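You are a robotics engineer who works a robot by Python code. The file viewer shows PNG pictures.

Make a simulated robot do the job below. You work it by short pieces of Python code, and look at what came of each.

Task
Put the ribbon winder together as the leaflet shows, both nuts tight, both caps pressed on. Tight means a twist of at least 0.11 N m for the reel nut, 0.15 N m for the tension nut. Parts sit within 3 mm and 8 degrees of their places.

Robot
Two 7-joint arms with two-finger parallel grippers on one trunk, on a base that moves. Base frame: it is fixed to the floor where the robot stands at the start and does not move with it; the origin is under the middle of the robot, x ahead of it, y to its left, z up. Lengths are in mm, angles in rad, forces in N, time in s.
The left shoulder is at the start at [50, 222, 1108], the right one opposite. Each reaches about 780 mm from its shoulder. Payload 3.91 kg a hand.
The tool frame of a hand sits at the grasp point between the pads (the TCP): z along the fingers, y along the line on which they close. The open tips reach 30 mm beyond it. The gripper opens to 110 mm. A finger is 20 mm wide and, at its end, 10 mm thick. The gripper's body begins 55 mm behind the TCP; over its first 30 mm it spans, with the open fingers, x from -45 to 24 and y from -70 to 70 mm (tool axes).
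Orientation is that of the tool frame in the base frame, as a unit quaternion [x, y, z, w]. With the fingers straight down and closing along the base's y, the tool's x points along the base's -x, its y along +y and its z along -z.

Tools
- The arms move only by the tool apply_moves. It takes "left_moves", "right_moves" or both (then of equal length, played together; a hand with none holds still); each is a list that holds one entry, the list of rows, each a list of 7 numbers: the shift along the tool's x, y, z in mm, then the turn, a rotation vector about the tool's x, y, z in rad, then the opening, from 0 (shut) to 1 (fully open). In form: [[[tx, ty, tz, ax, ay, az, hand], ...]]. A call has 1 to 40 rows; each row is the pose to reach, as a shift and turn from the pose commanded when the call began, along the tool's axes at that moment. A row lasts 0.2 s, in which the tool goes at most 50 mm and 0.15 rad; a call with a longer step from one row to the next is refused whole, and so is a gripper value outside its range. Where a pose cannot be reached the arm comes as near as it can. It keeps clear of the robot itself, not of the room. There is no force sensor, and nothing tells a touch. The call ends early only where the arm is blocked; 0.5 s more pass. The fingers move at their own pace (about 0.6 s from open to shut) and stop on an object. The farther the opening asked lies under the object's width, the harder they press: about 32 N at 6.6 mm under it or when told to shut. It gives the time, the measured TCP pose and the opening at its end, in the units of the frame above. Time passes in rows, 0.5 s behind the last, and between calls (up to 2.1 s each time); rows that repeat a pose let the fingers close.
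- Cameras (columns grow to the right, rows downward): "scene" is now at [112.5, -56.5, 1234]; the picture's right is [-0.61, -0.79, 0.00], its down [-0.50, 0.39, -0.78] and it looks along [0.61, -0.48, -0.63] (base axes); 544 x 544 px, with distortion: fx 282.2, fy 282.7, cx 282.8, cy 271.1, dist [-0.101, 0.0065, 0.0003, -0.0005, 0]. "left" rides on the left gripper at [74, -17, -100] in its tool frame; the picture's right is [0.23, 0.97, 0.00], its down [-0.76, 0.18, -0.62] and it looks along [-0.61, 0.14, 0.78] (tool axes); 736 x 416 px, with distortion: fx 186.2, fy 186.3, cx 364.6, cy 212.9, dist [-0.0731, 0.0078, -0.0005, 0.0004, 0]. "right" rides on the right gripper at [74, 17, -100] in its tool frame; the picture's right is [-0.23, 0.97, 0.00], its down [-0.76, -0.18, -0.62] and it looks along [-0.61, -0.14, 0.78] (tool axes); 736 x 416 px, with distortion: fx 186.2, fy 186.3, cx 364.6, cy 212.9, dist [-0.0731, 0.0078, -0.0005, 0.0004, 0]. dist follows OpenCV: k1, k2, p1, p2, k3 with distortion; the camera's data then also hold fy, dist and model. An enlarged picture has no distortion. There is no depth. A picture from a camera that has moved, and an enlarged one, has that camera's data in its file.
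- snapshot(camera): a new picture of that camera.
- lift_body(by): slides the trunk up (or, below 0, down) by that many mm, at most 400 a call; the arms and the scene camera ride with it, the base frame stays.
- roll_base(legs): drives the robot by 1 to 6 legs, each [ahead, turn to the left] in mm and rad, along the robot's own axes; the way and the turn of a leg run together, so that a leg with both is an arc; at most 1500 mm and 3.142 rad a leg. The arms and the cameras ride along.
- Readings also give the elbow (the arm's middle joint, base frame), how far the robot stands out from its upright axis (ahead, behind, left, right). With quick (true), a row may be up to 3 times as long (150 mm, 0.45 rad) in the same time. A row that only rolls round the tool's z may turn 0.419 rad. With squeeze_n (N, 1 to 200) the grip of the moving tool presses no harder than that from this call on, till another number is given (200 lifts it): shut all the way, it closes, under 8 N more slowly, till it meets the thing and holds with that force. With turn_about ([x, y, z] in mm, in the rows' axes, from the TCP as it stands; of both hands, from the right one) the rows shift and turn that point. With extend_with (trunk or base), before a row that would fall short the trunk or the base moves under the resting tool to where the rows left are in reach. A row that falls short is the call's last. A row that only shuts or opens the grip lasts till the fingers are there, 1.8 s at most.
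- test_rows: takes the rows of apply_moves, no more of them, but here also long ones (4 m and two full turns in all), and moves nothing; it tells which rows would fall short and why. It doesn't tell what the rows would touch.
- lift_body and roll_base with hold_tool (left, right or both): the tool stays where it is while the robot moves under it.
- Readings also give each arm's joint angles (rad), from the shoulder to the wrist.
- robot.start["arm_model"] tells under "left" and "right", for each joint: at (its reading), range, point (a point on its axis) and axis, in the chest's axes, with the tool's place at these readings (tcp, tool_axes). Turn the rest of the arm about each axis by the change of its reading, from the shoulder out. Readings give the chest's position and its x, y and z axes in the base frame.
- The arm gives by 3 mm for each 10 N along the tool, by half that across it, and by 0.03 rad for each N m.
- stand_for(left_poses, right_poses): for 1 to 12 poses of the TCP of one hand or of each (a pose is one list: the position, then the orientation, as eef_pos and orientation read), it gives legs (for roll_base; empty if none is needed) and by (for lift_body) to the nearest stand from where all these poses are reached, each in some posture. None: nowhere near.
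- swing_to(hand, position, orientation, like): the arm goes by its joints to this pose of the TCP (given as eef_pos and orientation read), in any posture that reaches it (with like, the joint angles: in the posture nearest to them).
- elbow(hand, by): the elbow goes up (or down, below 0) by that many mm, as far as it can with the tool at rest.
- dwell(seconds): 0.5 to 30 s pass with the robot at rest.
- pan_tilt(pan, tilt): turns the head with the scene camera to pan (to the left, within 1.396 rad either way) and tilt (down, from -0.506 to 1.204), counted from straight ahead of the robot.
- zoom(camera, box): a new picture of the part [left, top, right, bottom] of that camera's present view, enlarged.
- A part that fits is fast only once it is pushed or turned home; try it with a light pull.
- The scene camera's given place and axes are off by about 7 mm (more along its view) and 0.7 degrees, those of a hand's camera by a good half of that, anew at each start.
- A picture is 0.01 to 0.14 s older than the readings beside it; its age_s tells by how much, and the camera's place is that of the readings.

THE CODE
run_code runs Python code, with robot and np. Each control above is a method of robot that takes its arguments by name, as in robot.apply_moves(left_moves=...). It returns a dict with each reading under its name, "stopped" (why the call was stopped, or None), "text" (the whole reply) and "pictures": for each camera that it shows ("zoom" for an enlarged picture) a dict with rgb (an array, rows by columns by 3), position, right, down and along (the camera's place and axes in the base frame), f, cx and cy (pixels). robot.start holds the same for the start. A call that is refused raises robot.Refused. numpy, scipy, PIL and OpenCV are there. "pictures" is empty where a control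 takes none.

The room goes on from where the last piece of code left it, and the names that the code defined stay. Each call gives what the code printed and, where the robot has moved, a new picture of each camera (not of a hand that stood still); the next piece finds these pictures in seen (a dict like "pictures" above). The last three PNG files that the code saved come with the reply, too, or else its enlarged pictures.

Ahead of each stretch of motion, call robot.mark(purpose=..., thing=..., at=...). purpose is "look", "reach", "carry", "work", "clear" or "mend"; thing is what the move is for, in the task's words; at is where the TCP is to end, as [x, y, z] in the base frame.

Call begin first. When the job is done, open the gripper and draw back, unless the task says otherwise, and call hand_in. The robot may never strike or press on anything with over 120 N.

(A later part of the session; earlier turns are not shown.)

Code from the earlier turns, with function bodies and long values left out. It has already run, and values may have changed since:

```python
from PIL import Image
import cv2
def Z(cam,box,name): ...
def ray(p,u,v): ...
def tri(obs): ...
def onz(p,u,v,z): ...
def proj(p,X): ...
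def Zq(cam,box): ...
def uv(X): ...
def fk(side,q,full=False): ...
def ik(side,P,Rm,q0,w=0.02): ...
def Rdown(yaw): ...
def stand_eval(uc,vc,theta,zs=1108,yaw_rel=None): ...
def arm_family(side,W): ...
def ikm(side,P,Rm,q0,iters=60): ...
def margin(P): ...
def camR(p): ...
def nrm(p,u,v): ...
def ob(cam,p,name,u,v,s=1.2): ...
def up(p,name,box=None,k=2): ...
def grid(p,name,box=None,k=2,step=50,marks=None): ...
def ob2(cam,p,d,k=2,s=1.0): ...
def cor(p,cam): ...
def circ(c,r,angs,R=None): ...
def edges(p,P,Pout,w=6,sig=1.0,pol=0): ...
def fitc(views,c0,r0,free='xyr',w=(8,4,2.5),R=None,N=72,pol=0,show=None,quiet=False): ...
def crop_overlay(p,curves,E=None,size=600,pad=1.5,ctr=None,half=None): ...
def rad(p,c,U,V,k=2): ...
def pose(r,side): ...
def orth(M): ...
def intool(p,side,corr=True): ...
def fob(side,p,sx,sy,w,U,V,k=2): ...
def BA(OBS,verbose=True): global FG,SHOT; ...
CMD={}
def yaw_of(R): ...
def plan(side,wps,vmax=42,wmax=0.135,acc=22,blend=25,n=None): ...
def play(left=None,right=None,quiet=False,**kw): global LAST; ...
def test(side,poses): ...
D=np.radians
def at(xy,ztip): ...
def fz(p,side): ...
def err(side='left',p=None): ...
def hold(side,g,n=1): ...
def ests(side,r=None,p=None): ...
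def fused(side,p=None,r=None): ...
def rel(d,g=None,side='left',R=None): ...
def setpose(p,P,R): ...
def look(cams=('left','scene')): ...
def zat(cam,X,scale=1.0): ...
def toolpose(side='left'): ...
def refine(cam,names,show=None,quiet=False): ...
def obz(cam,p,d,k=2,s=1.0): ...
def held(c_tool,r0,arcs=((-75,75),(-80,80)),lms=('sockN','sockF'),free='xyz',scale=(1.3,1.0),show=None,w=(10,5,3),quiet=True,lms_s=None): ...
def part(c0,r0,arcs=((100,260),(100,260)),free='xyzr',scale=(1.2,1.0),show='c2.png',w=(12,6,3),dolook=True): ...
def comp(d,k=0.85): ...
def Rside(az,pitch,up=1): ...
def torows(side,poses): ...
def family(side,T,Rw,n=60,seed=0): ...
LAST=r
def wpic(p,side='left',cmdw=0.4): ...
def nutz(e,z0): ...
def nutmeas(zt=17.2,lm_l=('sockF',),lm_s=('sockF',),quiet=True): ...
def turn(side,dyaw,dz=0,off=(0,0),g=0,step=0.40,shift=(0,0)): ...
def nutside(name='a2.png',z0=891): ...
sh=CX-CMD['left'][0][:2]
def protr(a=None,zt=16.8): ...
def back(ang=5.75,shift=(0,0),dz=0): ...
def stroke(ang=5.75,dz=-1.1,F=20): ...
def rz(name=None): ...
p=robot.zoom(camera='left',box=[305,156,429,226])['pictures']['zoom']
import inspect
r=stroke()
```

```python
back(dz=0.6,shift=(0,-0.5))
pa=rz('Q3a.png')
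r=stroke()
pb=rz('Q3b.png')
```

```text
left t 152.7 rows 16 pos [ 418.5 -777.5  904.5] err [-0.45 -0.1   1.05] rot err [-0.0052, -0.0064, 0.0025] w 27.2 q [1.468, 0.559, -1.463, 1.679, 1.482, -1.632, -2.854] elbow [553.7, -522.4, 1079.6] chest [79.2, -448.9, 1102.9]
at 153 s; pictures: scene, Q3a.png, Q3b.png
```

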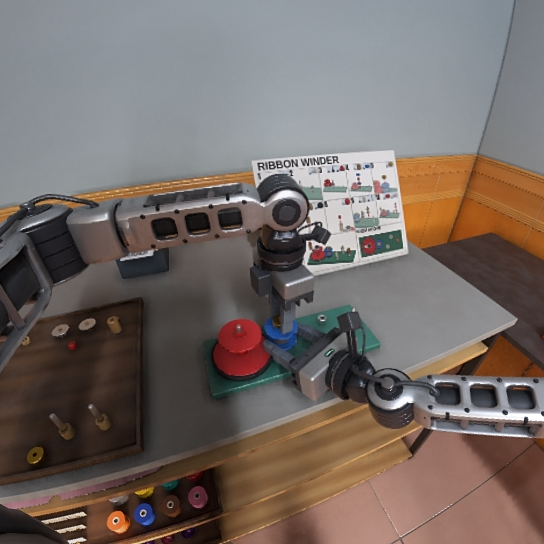

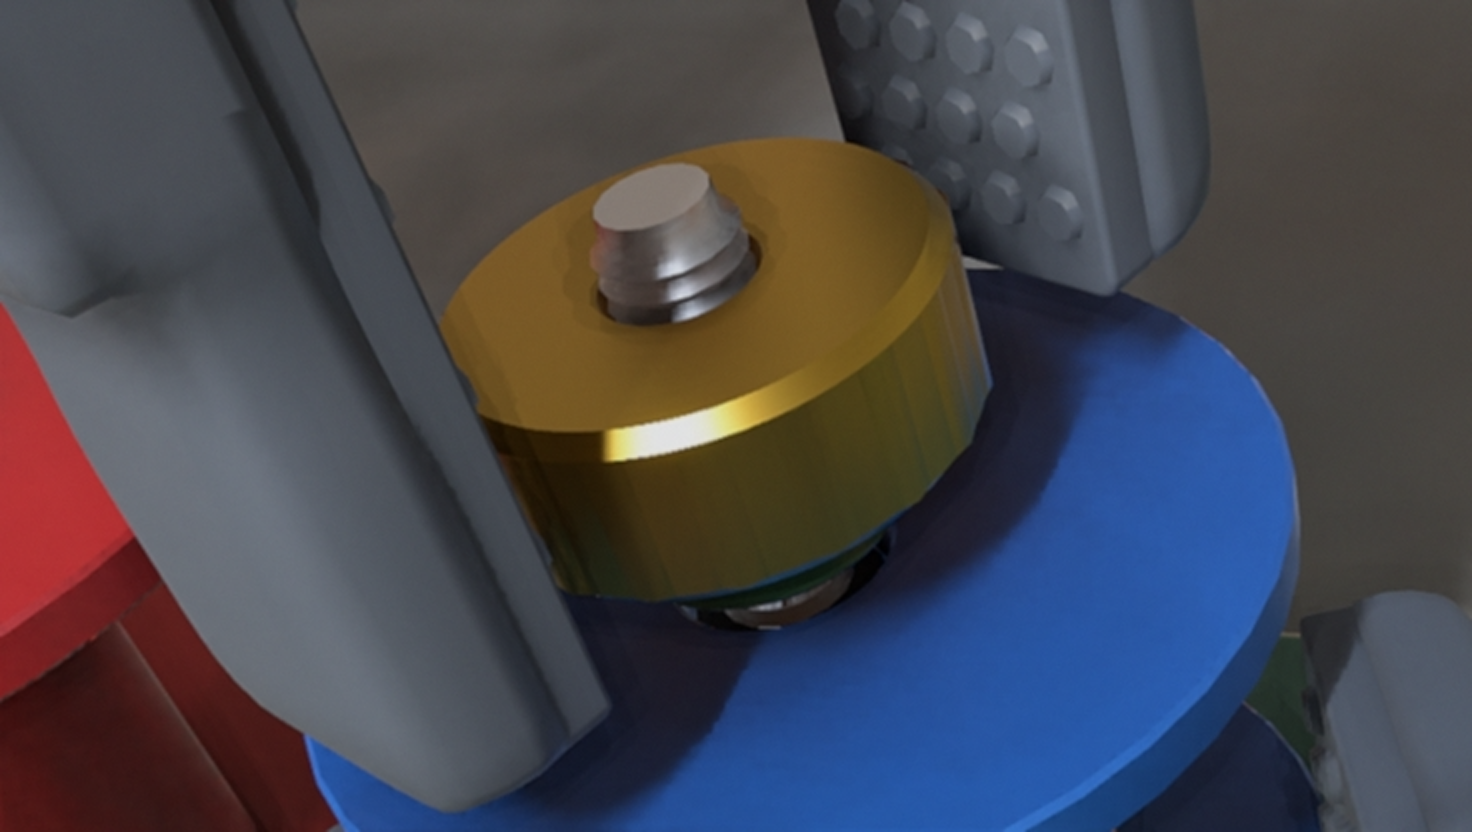

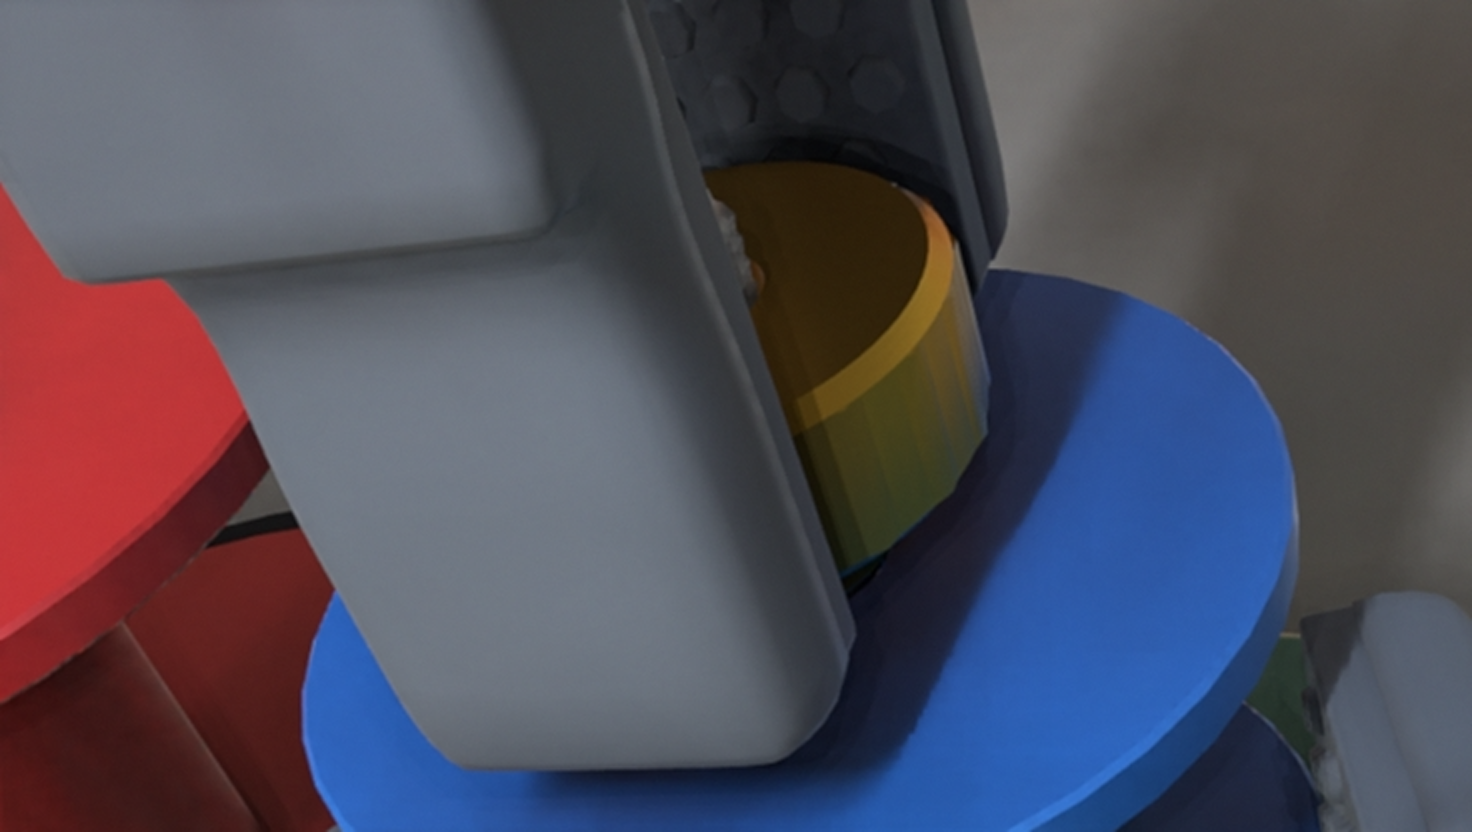

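```python
back(dz=0.6)
pa=rz('Q4a.png')
r=stroke()
pb=rz('Q4b.png')
```

```text
left t 161.1 rows 16 pos [ 418.7 -778.6  903.6] err [-0.25 -1.2   0.65] rot err [-0.0008, -0.0056, 0.0025] w 27.4 q [1.45, 0.555, -1.454, 1.674, 1.47, -1.634, -2.859] elbow [551.4, -524.2, 1077.6] chest [79.9, -448.5, 1108.3]
at 161 s; pictures: scene, Q4a.png, Q4b.png
```

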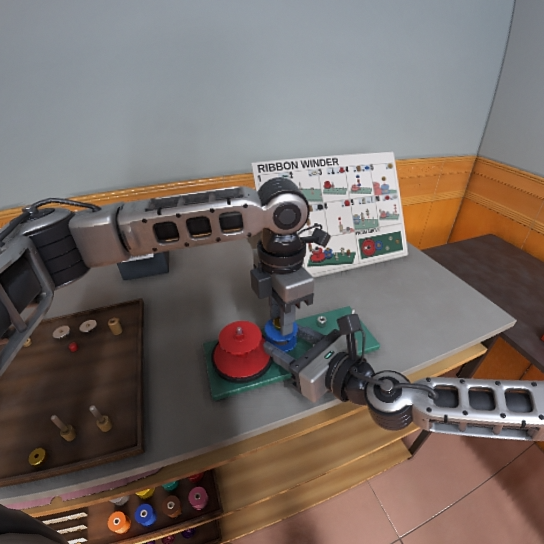

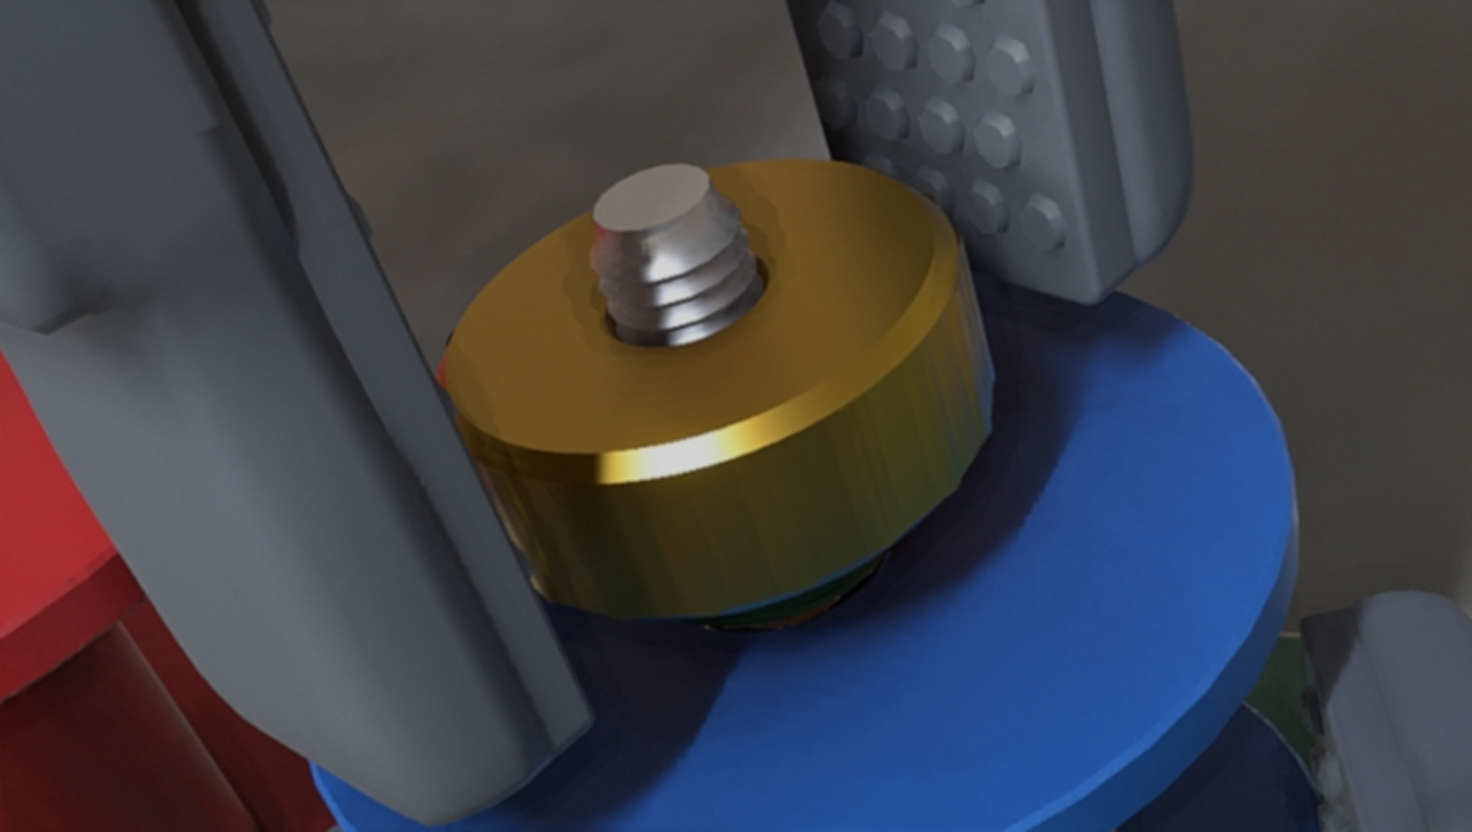

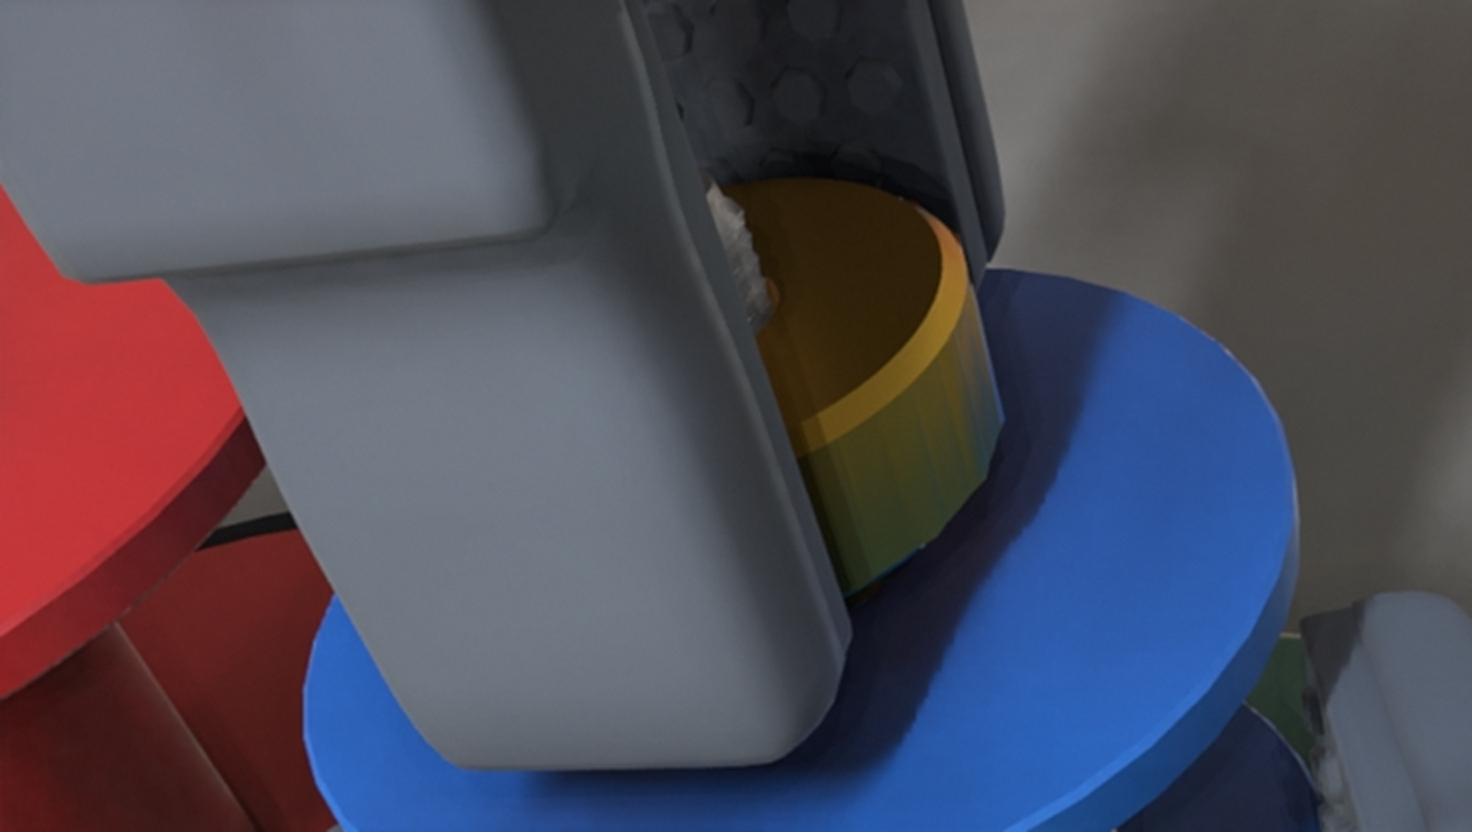

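```python
back(dz=0.3)
pa=rz('Q5a.png')
r=stroke(ang=2.0,dz=-0.4)
pb=rz('Q5b.png')
print(LAST['right_orientation'],LAST['right_eef_pos'],LAST['right_width'])
```

```text
left t 167.7 rows 7 pos [ 418.4 -776.6  903.7] err [-0.55  0.8   0.85] rot err [0.0033, -0.0023, 0.0077] w 27.3 q [1.328, 0.534, -1.292, 1.67, 1.374, -1.742, 0.878] elbow [547.0, -522.6, 1050.0] chest [79.0, -449.8, 1107.4]
[0.78, 0.0, 0.625, 0.0] [394.8, -777.5, 848.6] 56.4
at 168 s; pictures: scene, left, Q5a.png, Q5b.png
```

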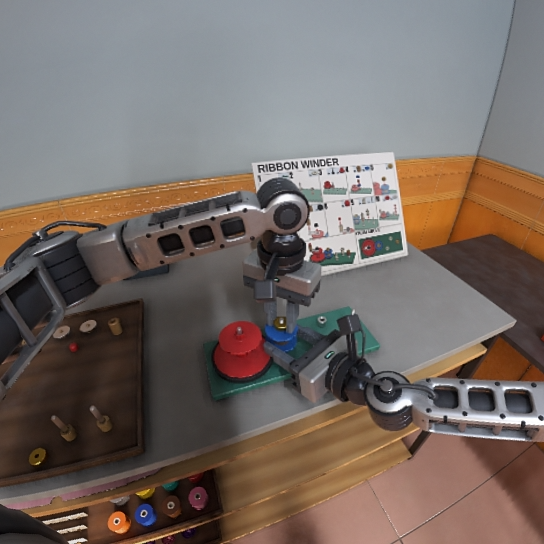

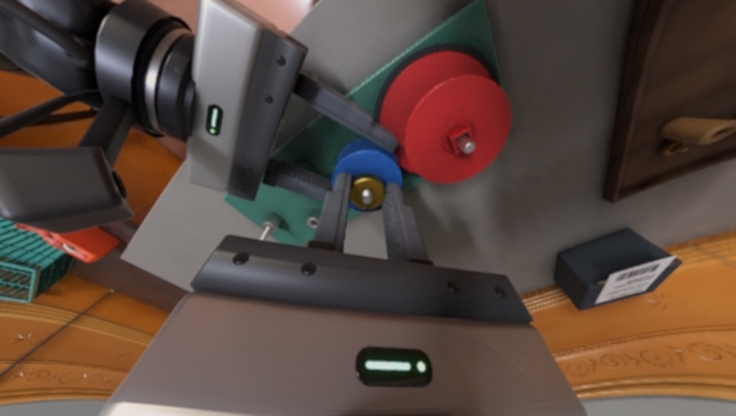

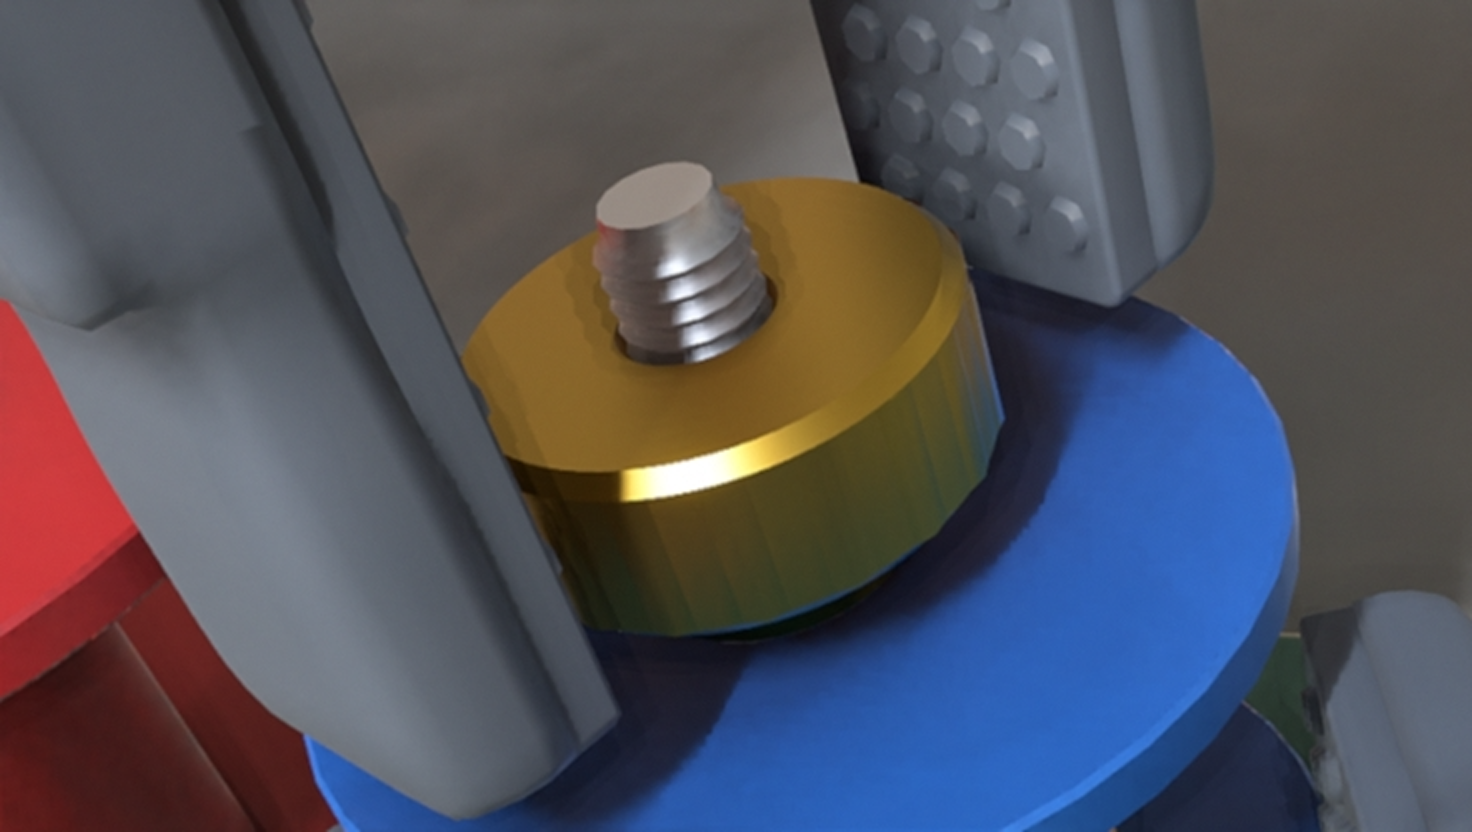

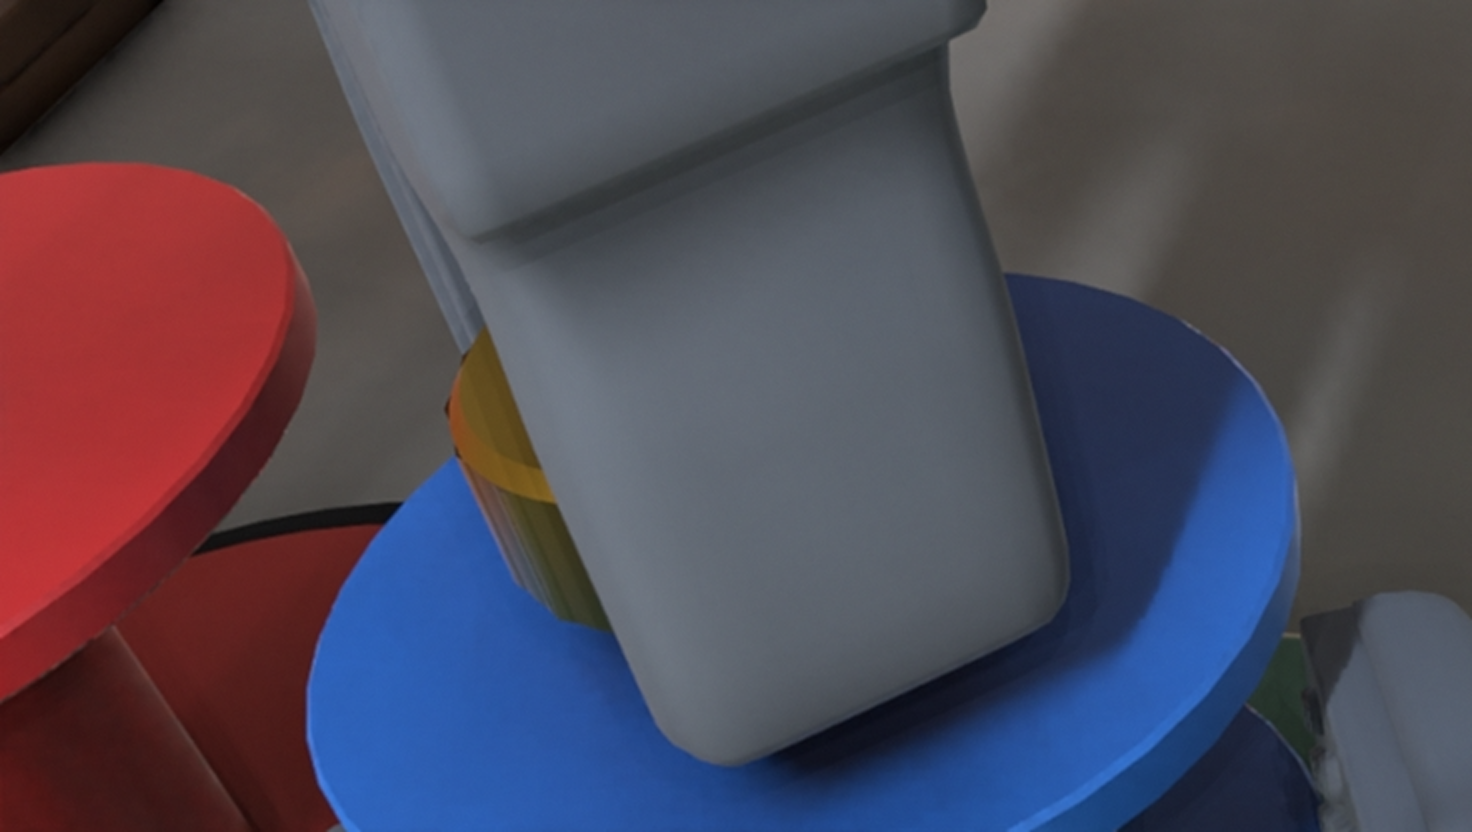

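```python
def lz(name=None,box=[327,165,407,215]):
    p=robot.zoom(camera='left',box=box)['pictures']['zoom']
    if name: up(p,name)
    return p
l0=lz('L0.png');r0=rz()
r=play(turn('left',-0.9,-0.15))
l1=lz('L1.png');r1=rz('Q5c.png')
print(LAST['right_orientation'],LAST['right_eef_pos'],LAST['right_width'])
```

```text
left t 169.0 rows 4 pos [ 418.4 -776.6  903.5] err [-0.55  0.8   0.8 ] rot err [0.0019, -0.0035, 0.0064] w 26.6 q [1.374, 0.545, -1.347, 1.672, 1.412, -1.709, -0.016] elbow [549.8, -524.6, 1060.0] chest [79.9, -448.8, 1106.3]
[0.781, -0.001, 0.624, 0.0] [394.7, -777.5, 848.7] 56.4
at 169 s; pictures: scene, left, L0.png, L1.png, Q5c.png
```

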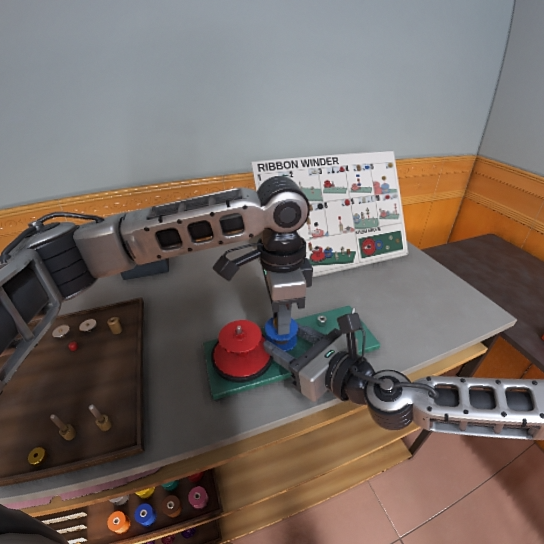

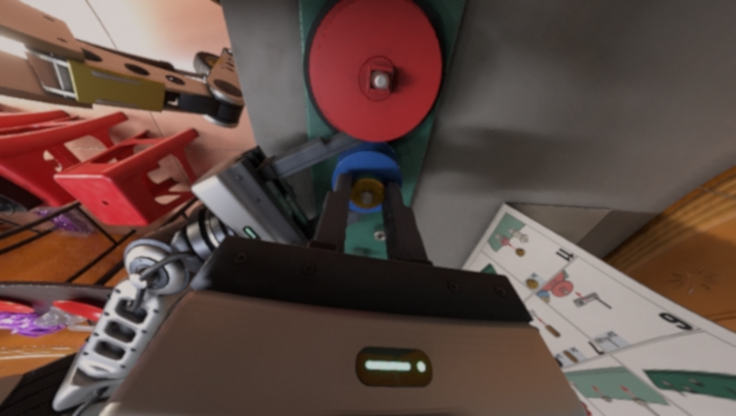

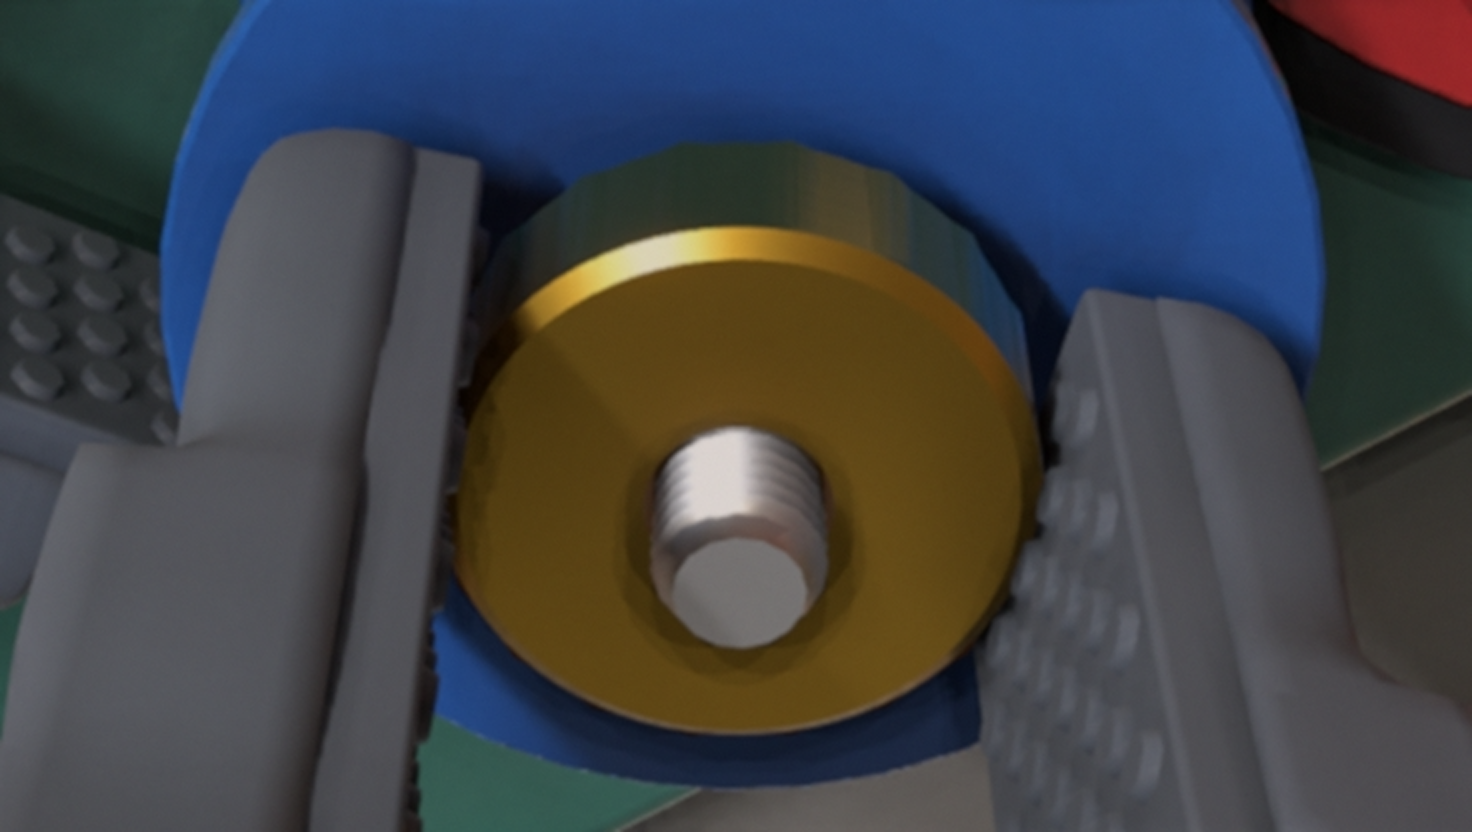

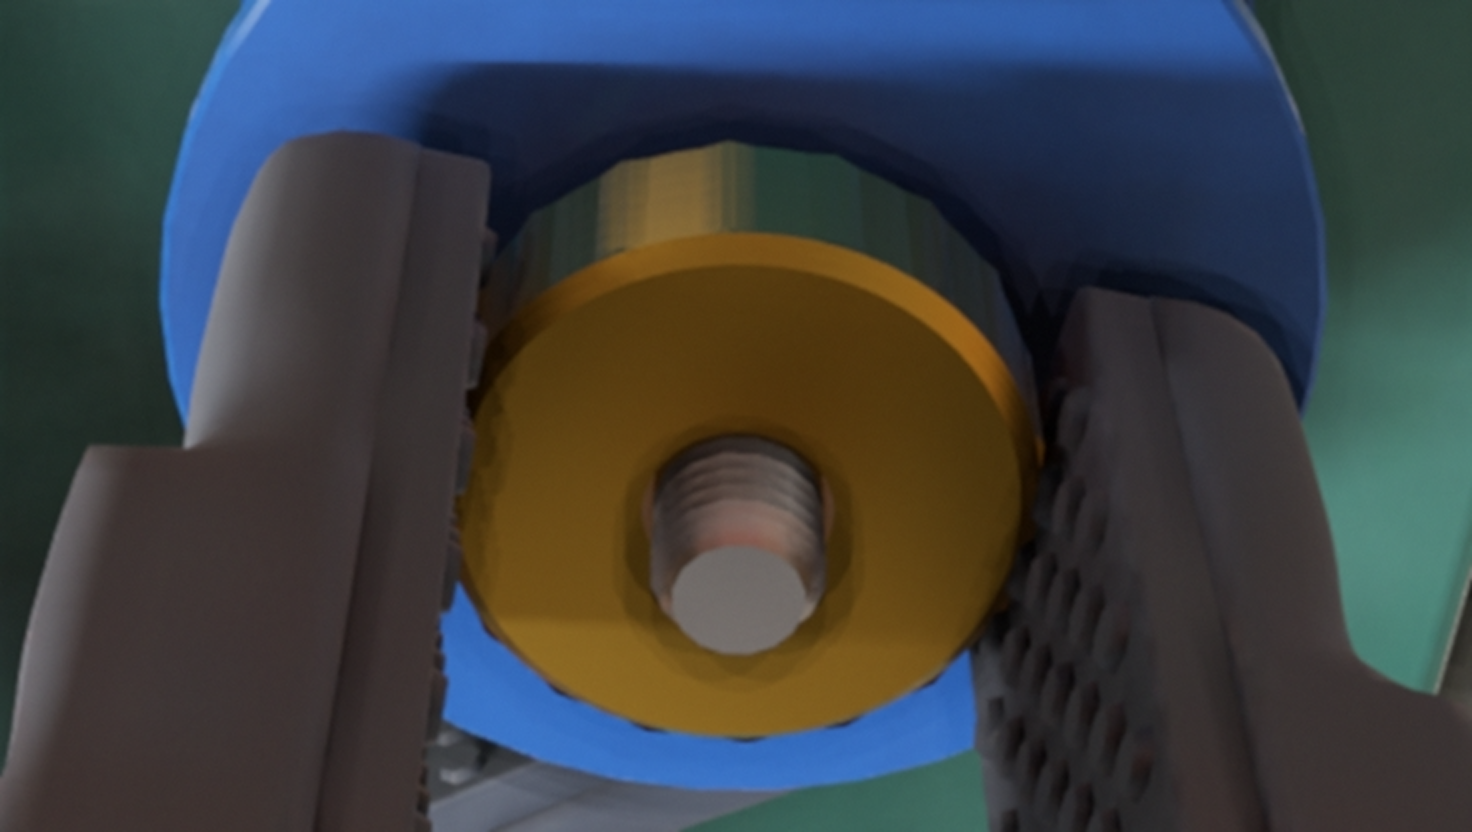

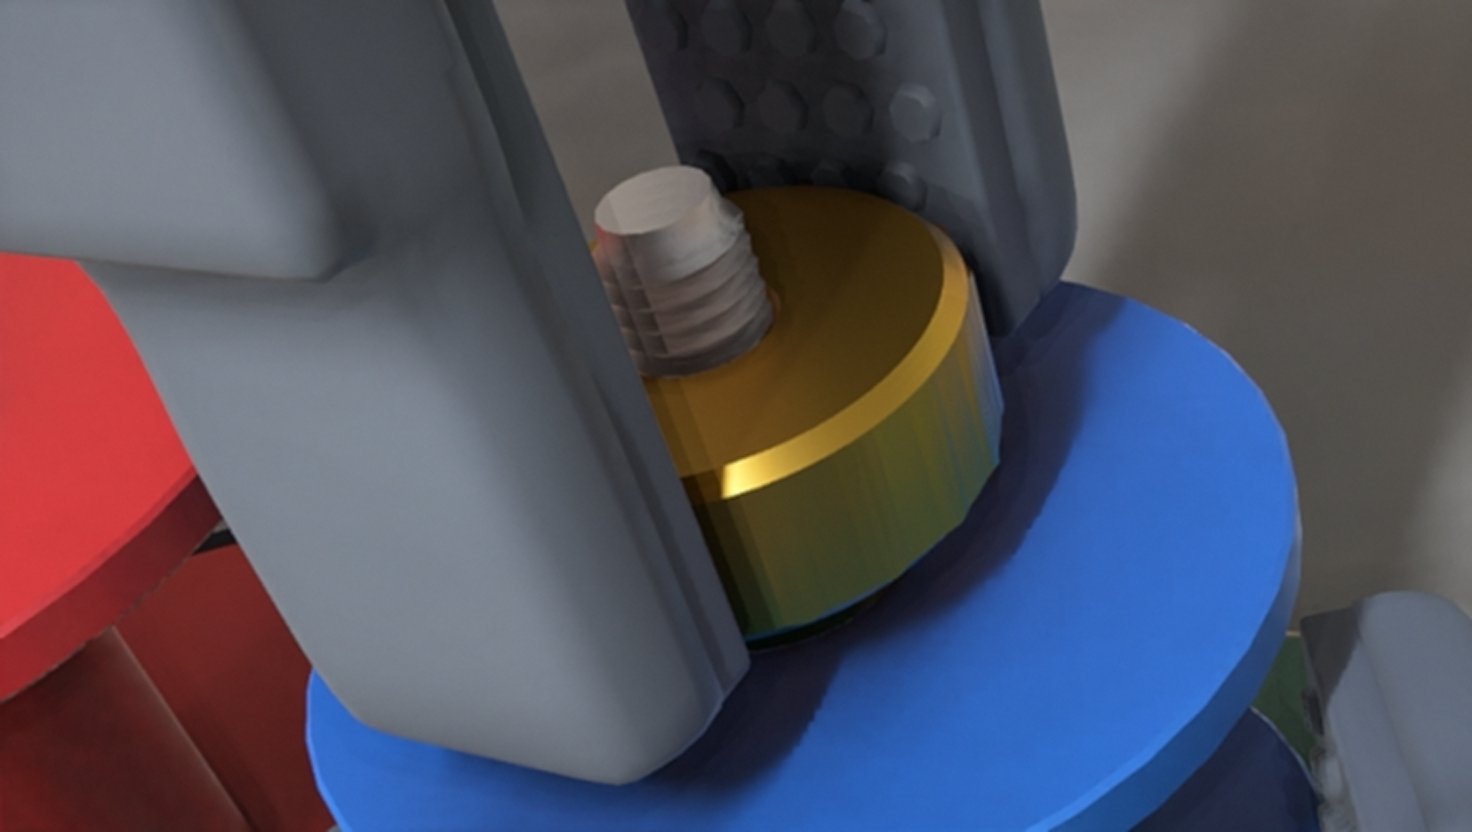

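```python
r=play(turn('left',-0.75,0),squeeze_n=32)
l2=lz('L2.png');r2=rz('Q5d.png')
print(LAST['right_orientation'],LAST['right_eef_pos'],LAST['right_width'])
```

```text
left t 170.2 rows 4 pos [ 418.2 -776.8  903.4] err [-0.75  0.6   0.7 ] rot err [0.0003, -0.002, 0.0083] w 26.4 q [1.389, 0.548, -1.381, 1.67, 1.424, -1.681, -0.761] elbow [552.4, -521.1, 1066.5] chest [79.6, -449.1, 1110.3]
[0.781, -0.002, 0.625, 0.002] [394.6, -777.4, 848.7] 56.4
at 170 s; pictures: scene, left, L2.png, Q5d.png
```

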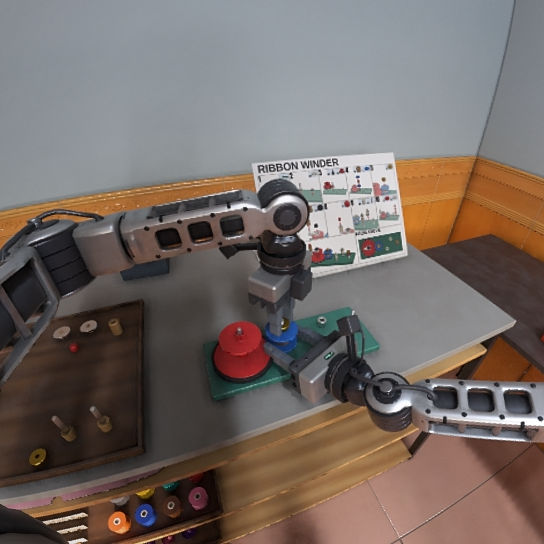

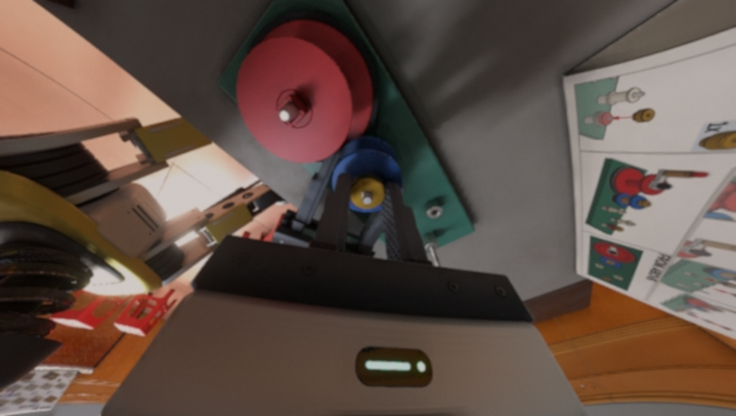

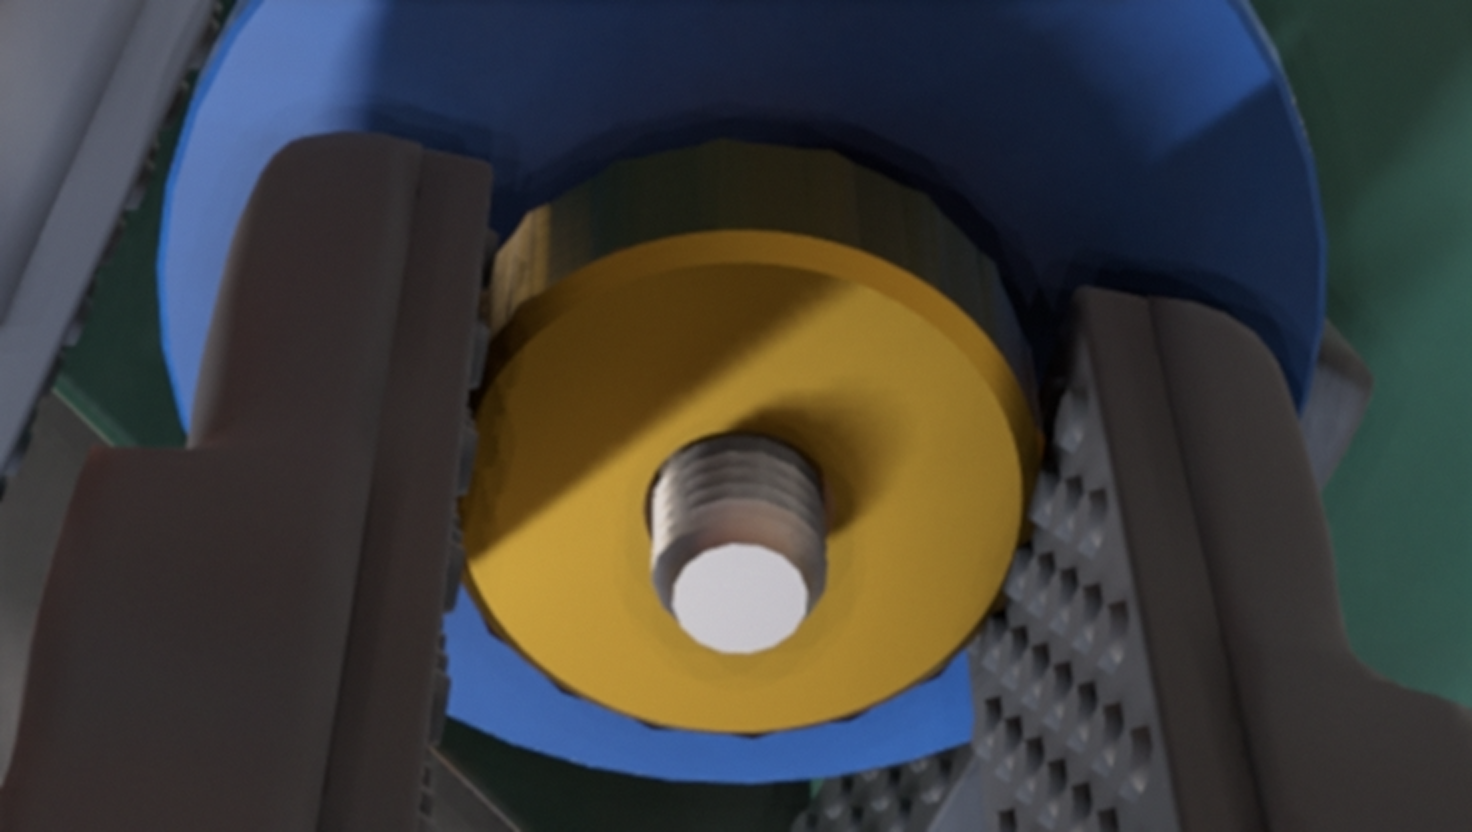

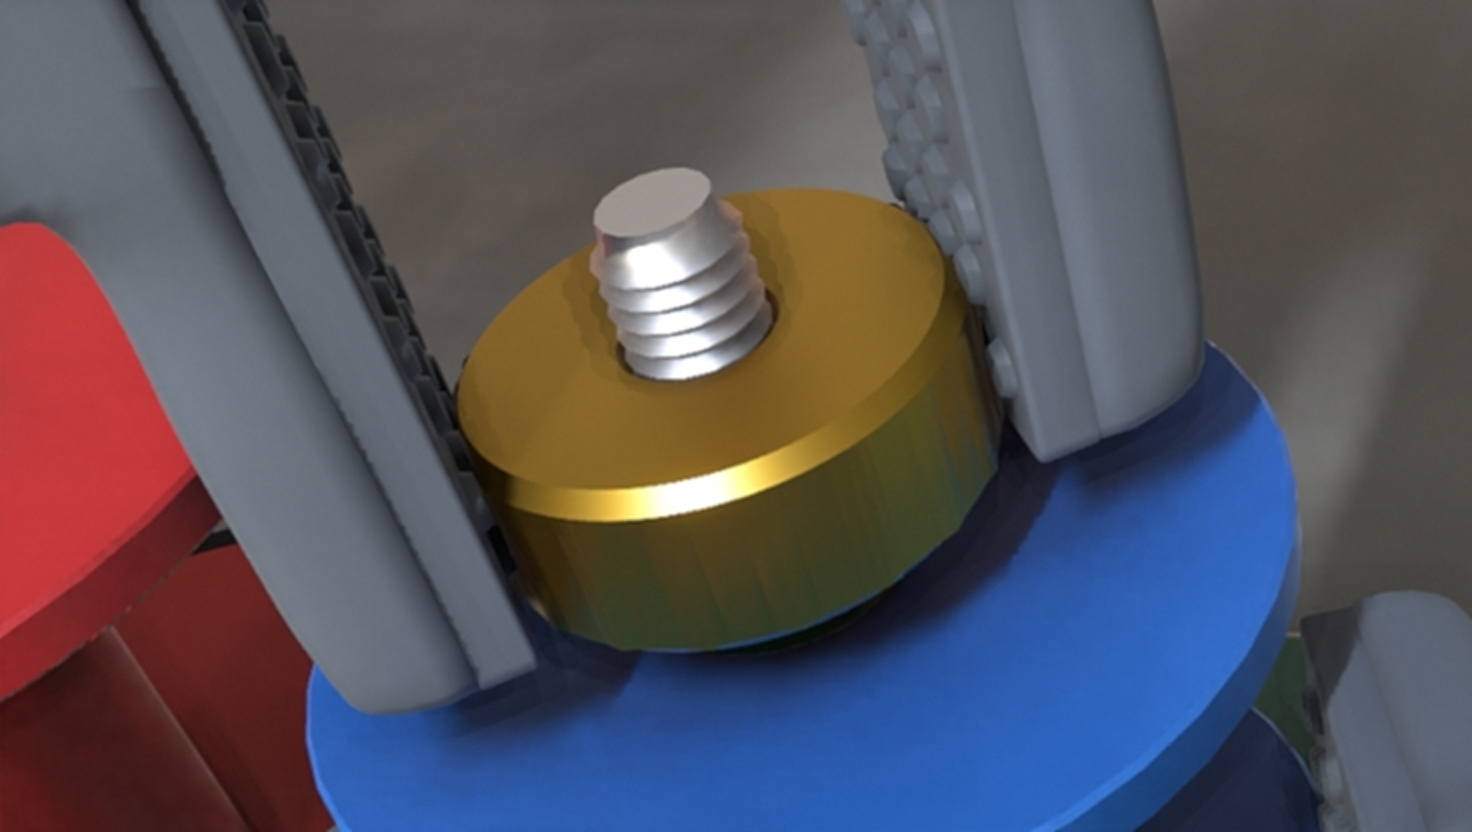

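```python
def strip(ps,box,name,k=4):
    ims=[cv2.resize(p['rgb'][box[1]:box[3],box[0]:box[2]],None,fx=k,fy=k,interpolation=cv2.INTER_CUBIC) for p in ps]
    Image.fromarray(np.hstack(ims)).save(name)
strip([pa,r1,r2],(280,70,400,200),'s1.png')
strip([l0,l1,l2],(310,200,430,340),'s2.png')
pr=robot.snapshot(camera='right')['pictures']['right'];up(pr,'s3.png')
```

```text
at 170 s; pictures: s1.png, s2.png, s3.png
```

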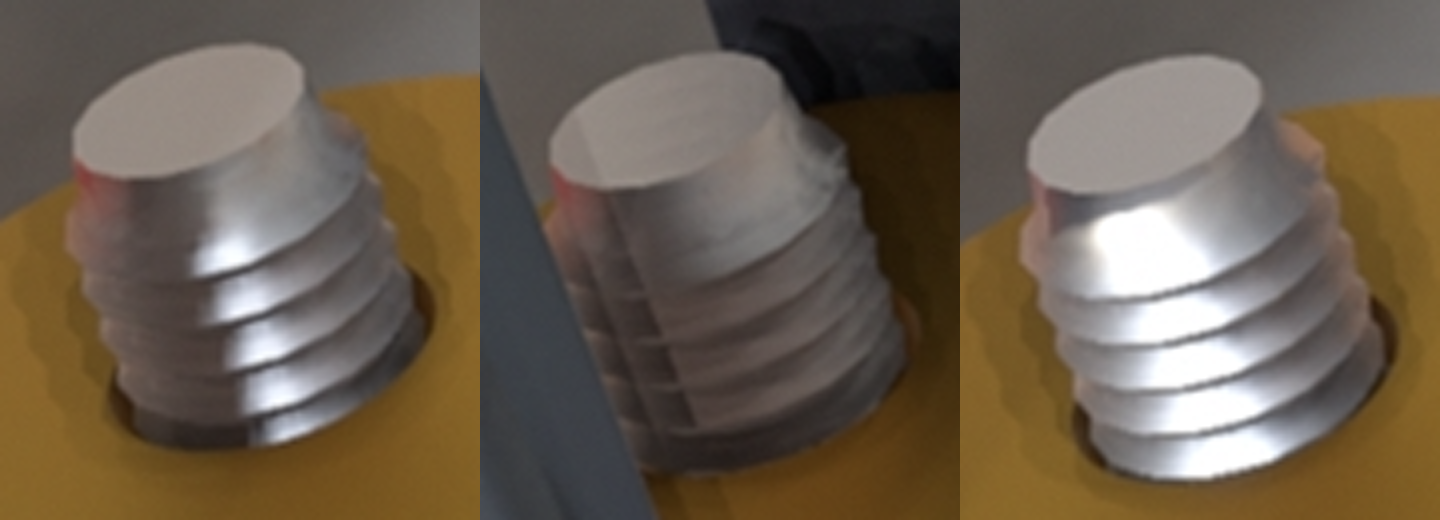

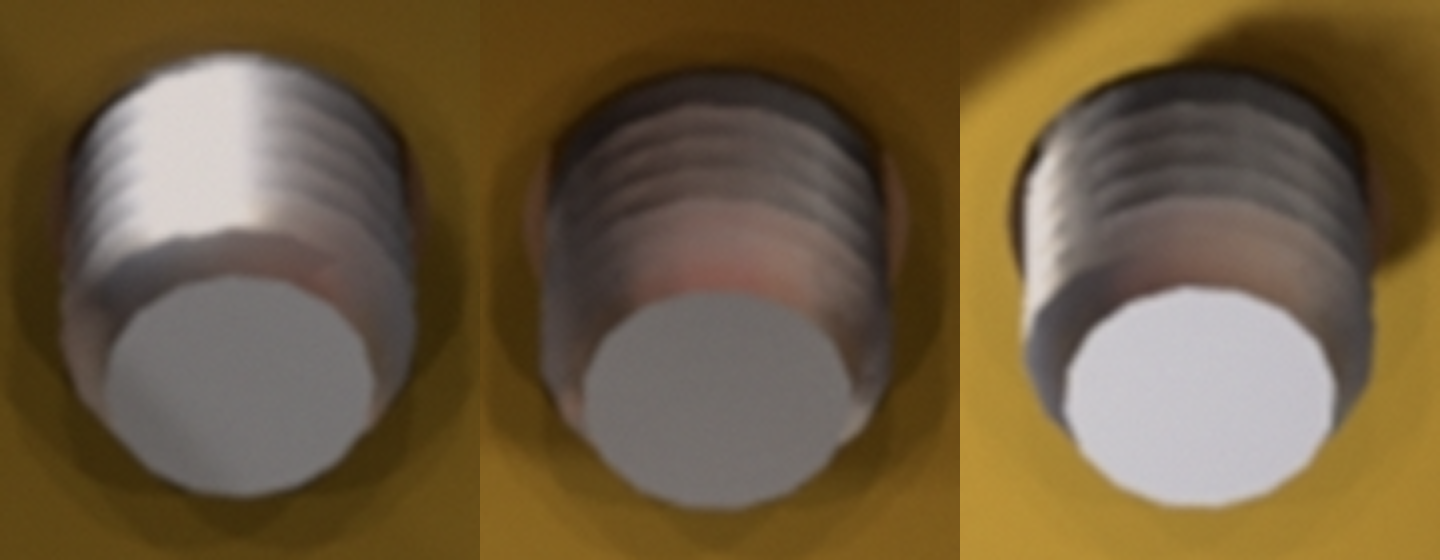

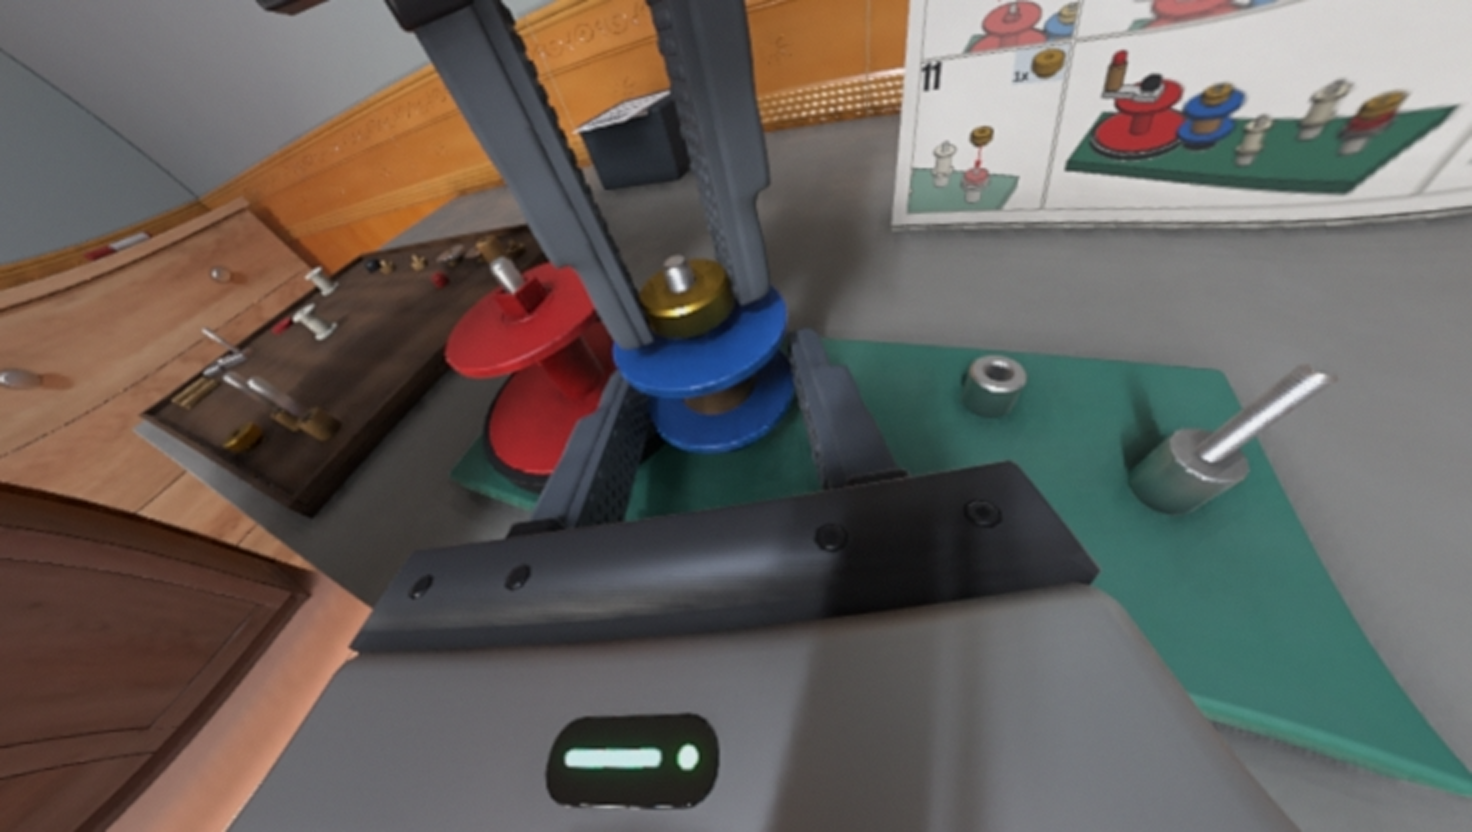

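```python
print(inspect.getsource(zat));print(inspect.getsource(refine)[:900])
look(('left','scene'))
refine('left',['sockF','tip'],quiet=False)
AX1=np.array([448.76,-710.43,896.4])
def sq(c,half,yaw,n=15):
    cs=[np.array(c)+half*np.sqrt(2)*np.array([np.cos(yaw+np.pi/4+k*np.pi/2),np.sin(yaw+np.pi/4+k*np.pi/2),0]) for k in range(5)]
    return np.vstack([np.linspace(cs[k],cs[k+1],n) for k in range(4)])
B=np.array([448.9,-710.45,886.5])
a=zat('left',B,1.2);b=zat('scene',B,1.0)
cur=[sq(B,6.4,D(-23.8)),circ(AX1,2.5,np.linspace(0,6.28,30))]
Image.fromarray(np.hstack([crop_overlay(a,cur,size=800,pad=2),crop_overlay(b,cur,size=800,pad=2)])).save('c1.png')
```

```text
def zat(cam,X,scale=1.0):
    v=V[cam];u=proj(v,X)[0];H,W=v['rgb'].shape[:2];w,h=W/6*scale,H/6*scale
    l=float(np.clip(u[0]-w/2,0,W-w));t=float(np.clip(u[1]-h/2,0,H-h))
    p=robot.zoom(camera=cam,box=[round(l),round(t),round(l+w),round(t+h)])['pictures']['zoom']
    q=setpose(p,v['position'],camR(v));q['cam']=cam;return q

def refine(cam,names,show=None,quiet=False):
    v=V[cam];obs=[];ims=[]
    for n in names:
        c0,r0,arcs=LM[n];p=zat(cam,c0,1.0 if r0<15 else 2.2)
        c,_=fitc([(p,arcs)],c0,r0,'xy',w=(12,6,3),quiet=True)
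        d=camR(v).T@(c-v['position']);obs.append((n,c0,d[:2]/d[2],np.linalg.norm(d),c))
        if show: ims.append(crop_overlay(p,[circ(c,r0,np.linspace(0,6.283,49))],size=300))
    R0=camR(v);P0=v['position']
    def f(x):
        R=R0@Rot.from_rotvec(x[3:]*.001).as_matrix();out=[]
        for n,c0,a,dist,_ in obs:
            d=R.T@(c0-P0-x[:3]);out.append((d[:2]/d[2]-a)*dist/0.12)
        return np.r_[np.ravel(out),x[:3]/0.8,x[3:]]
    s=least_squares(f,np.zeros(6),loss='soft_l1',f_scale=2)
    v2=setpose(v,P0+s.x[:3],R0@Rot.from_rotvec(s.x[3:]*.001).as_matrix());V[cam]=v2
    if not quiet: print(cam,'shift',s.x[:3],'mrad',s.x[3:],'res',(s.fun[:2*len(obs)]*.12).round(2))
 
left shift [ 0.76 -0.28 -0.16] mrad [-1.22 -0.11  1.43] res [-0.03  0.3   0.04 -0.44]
at 170 s; pictures: c1.png
```

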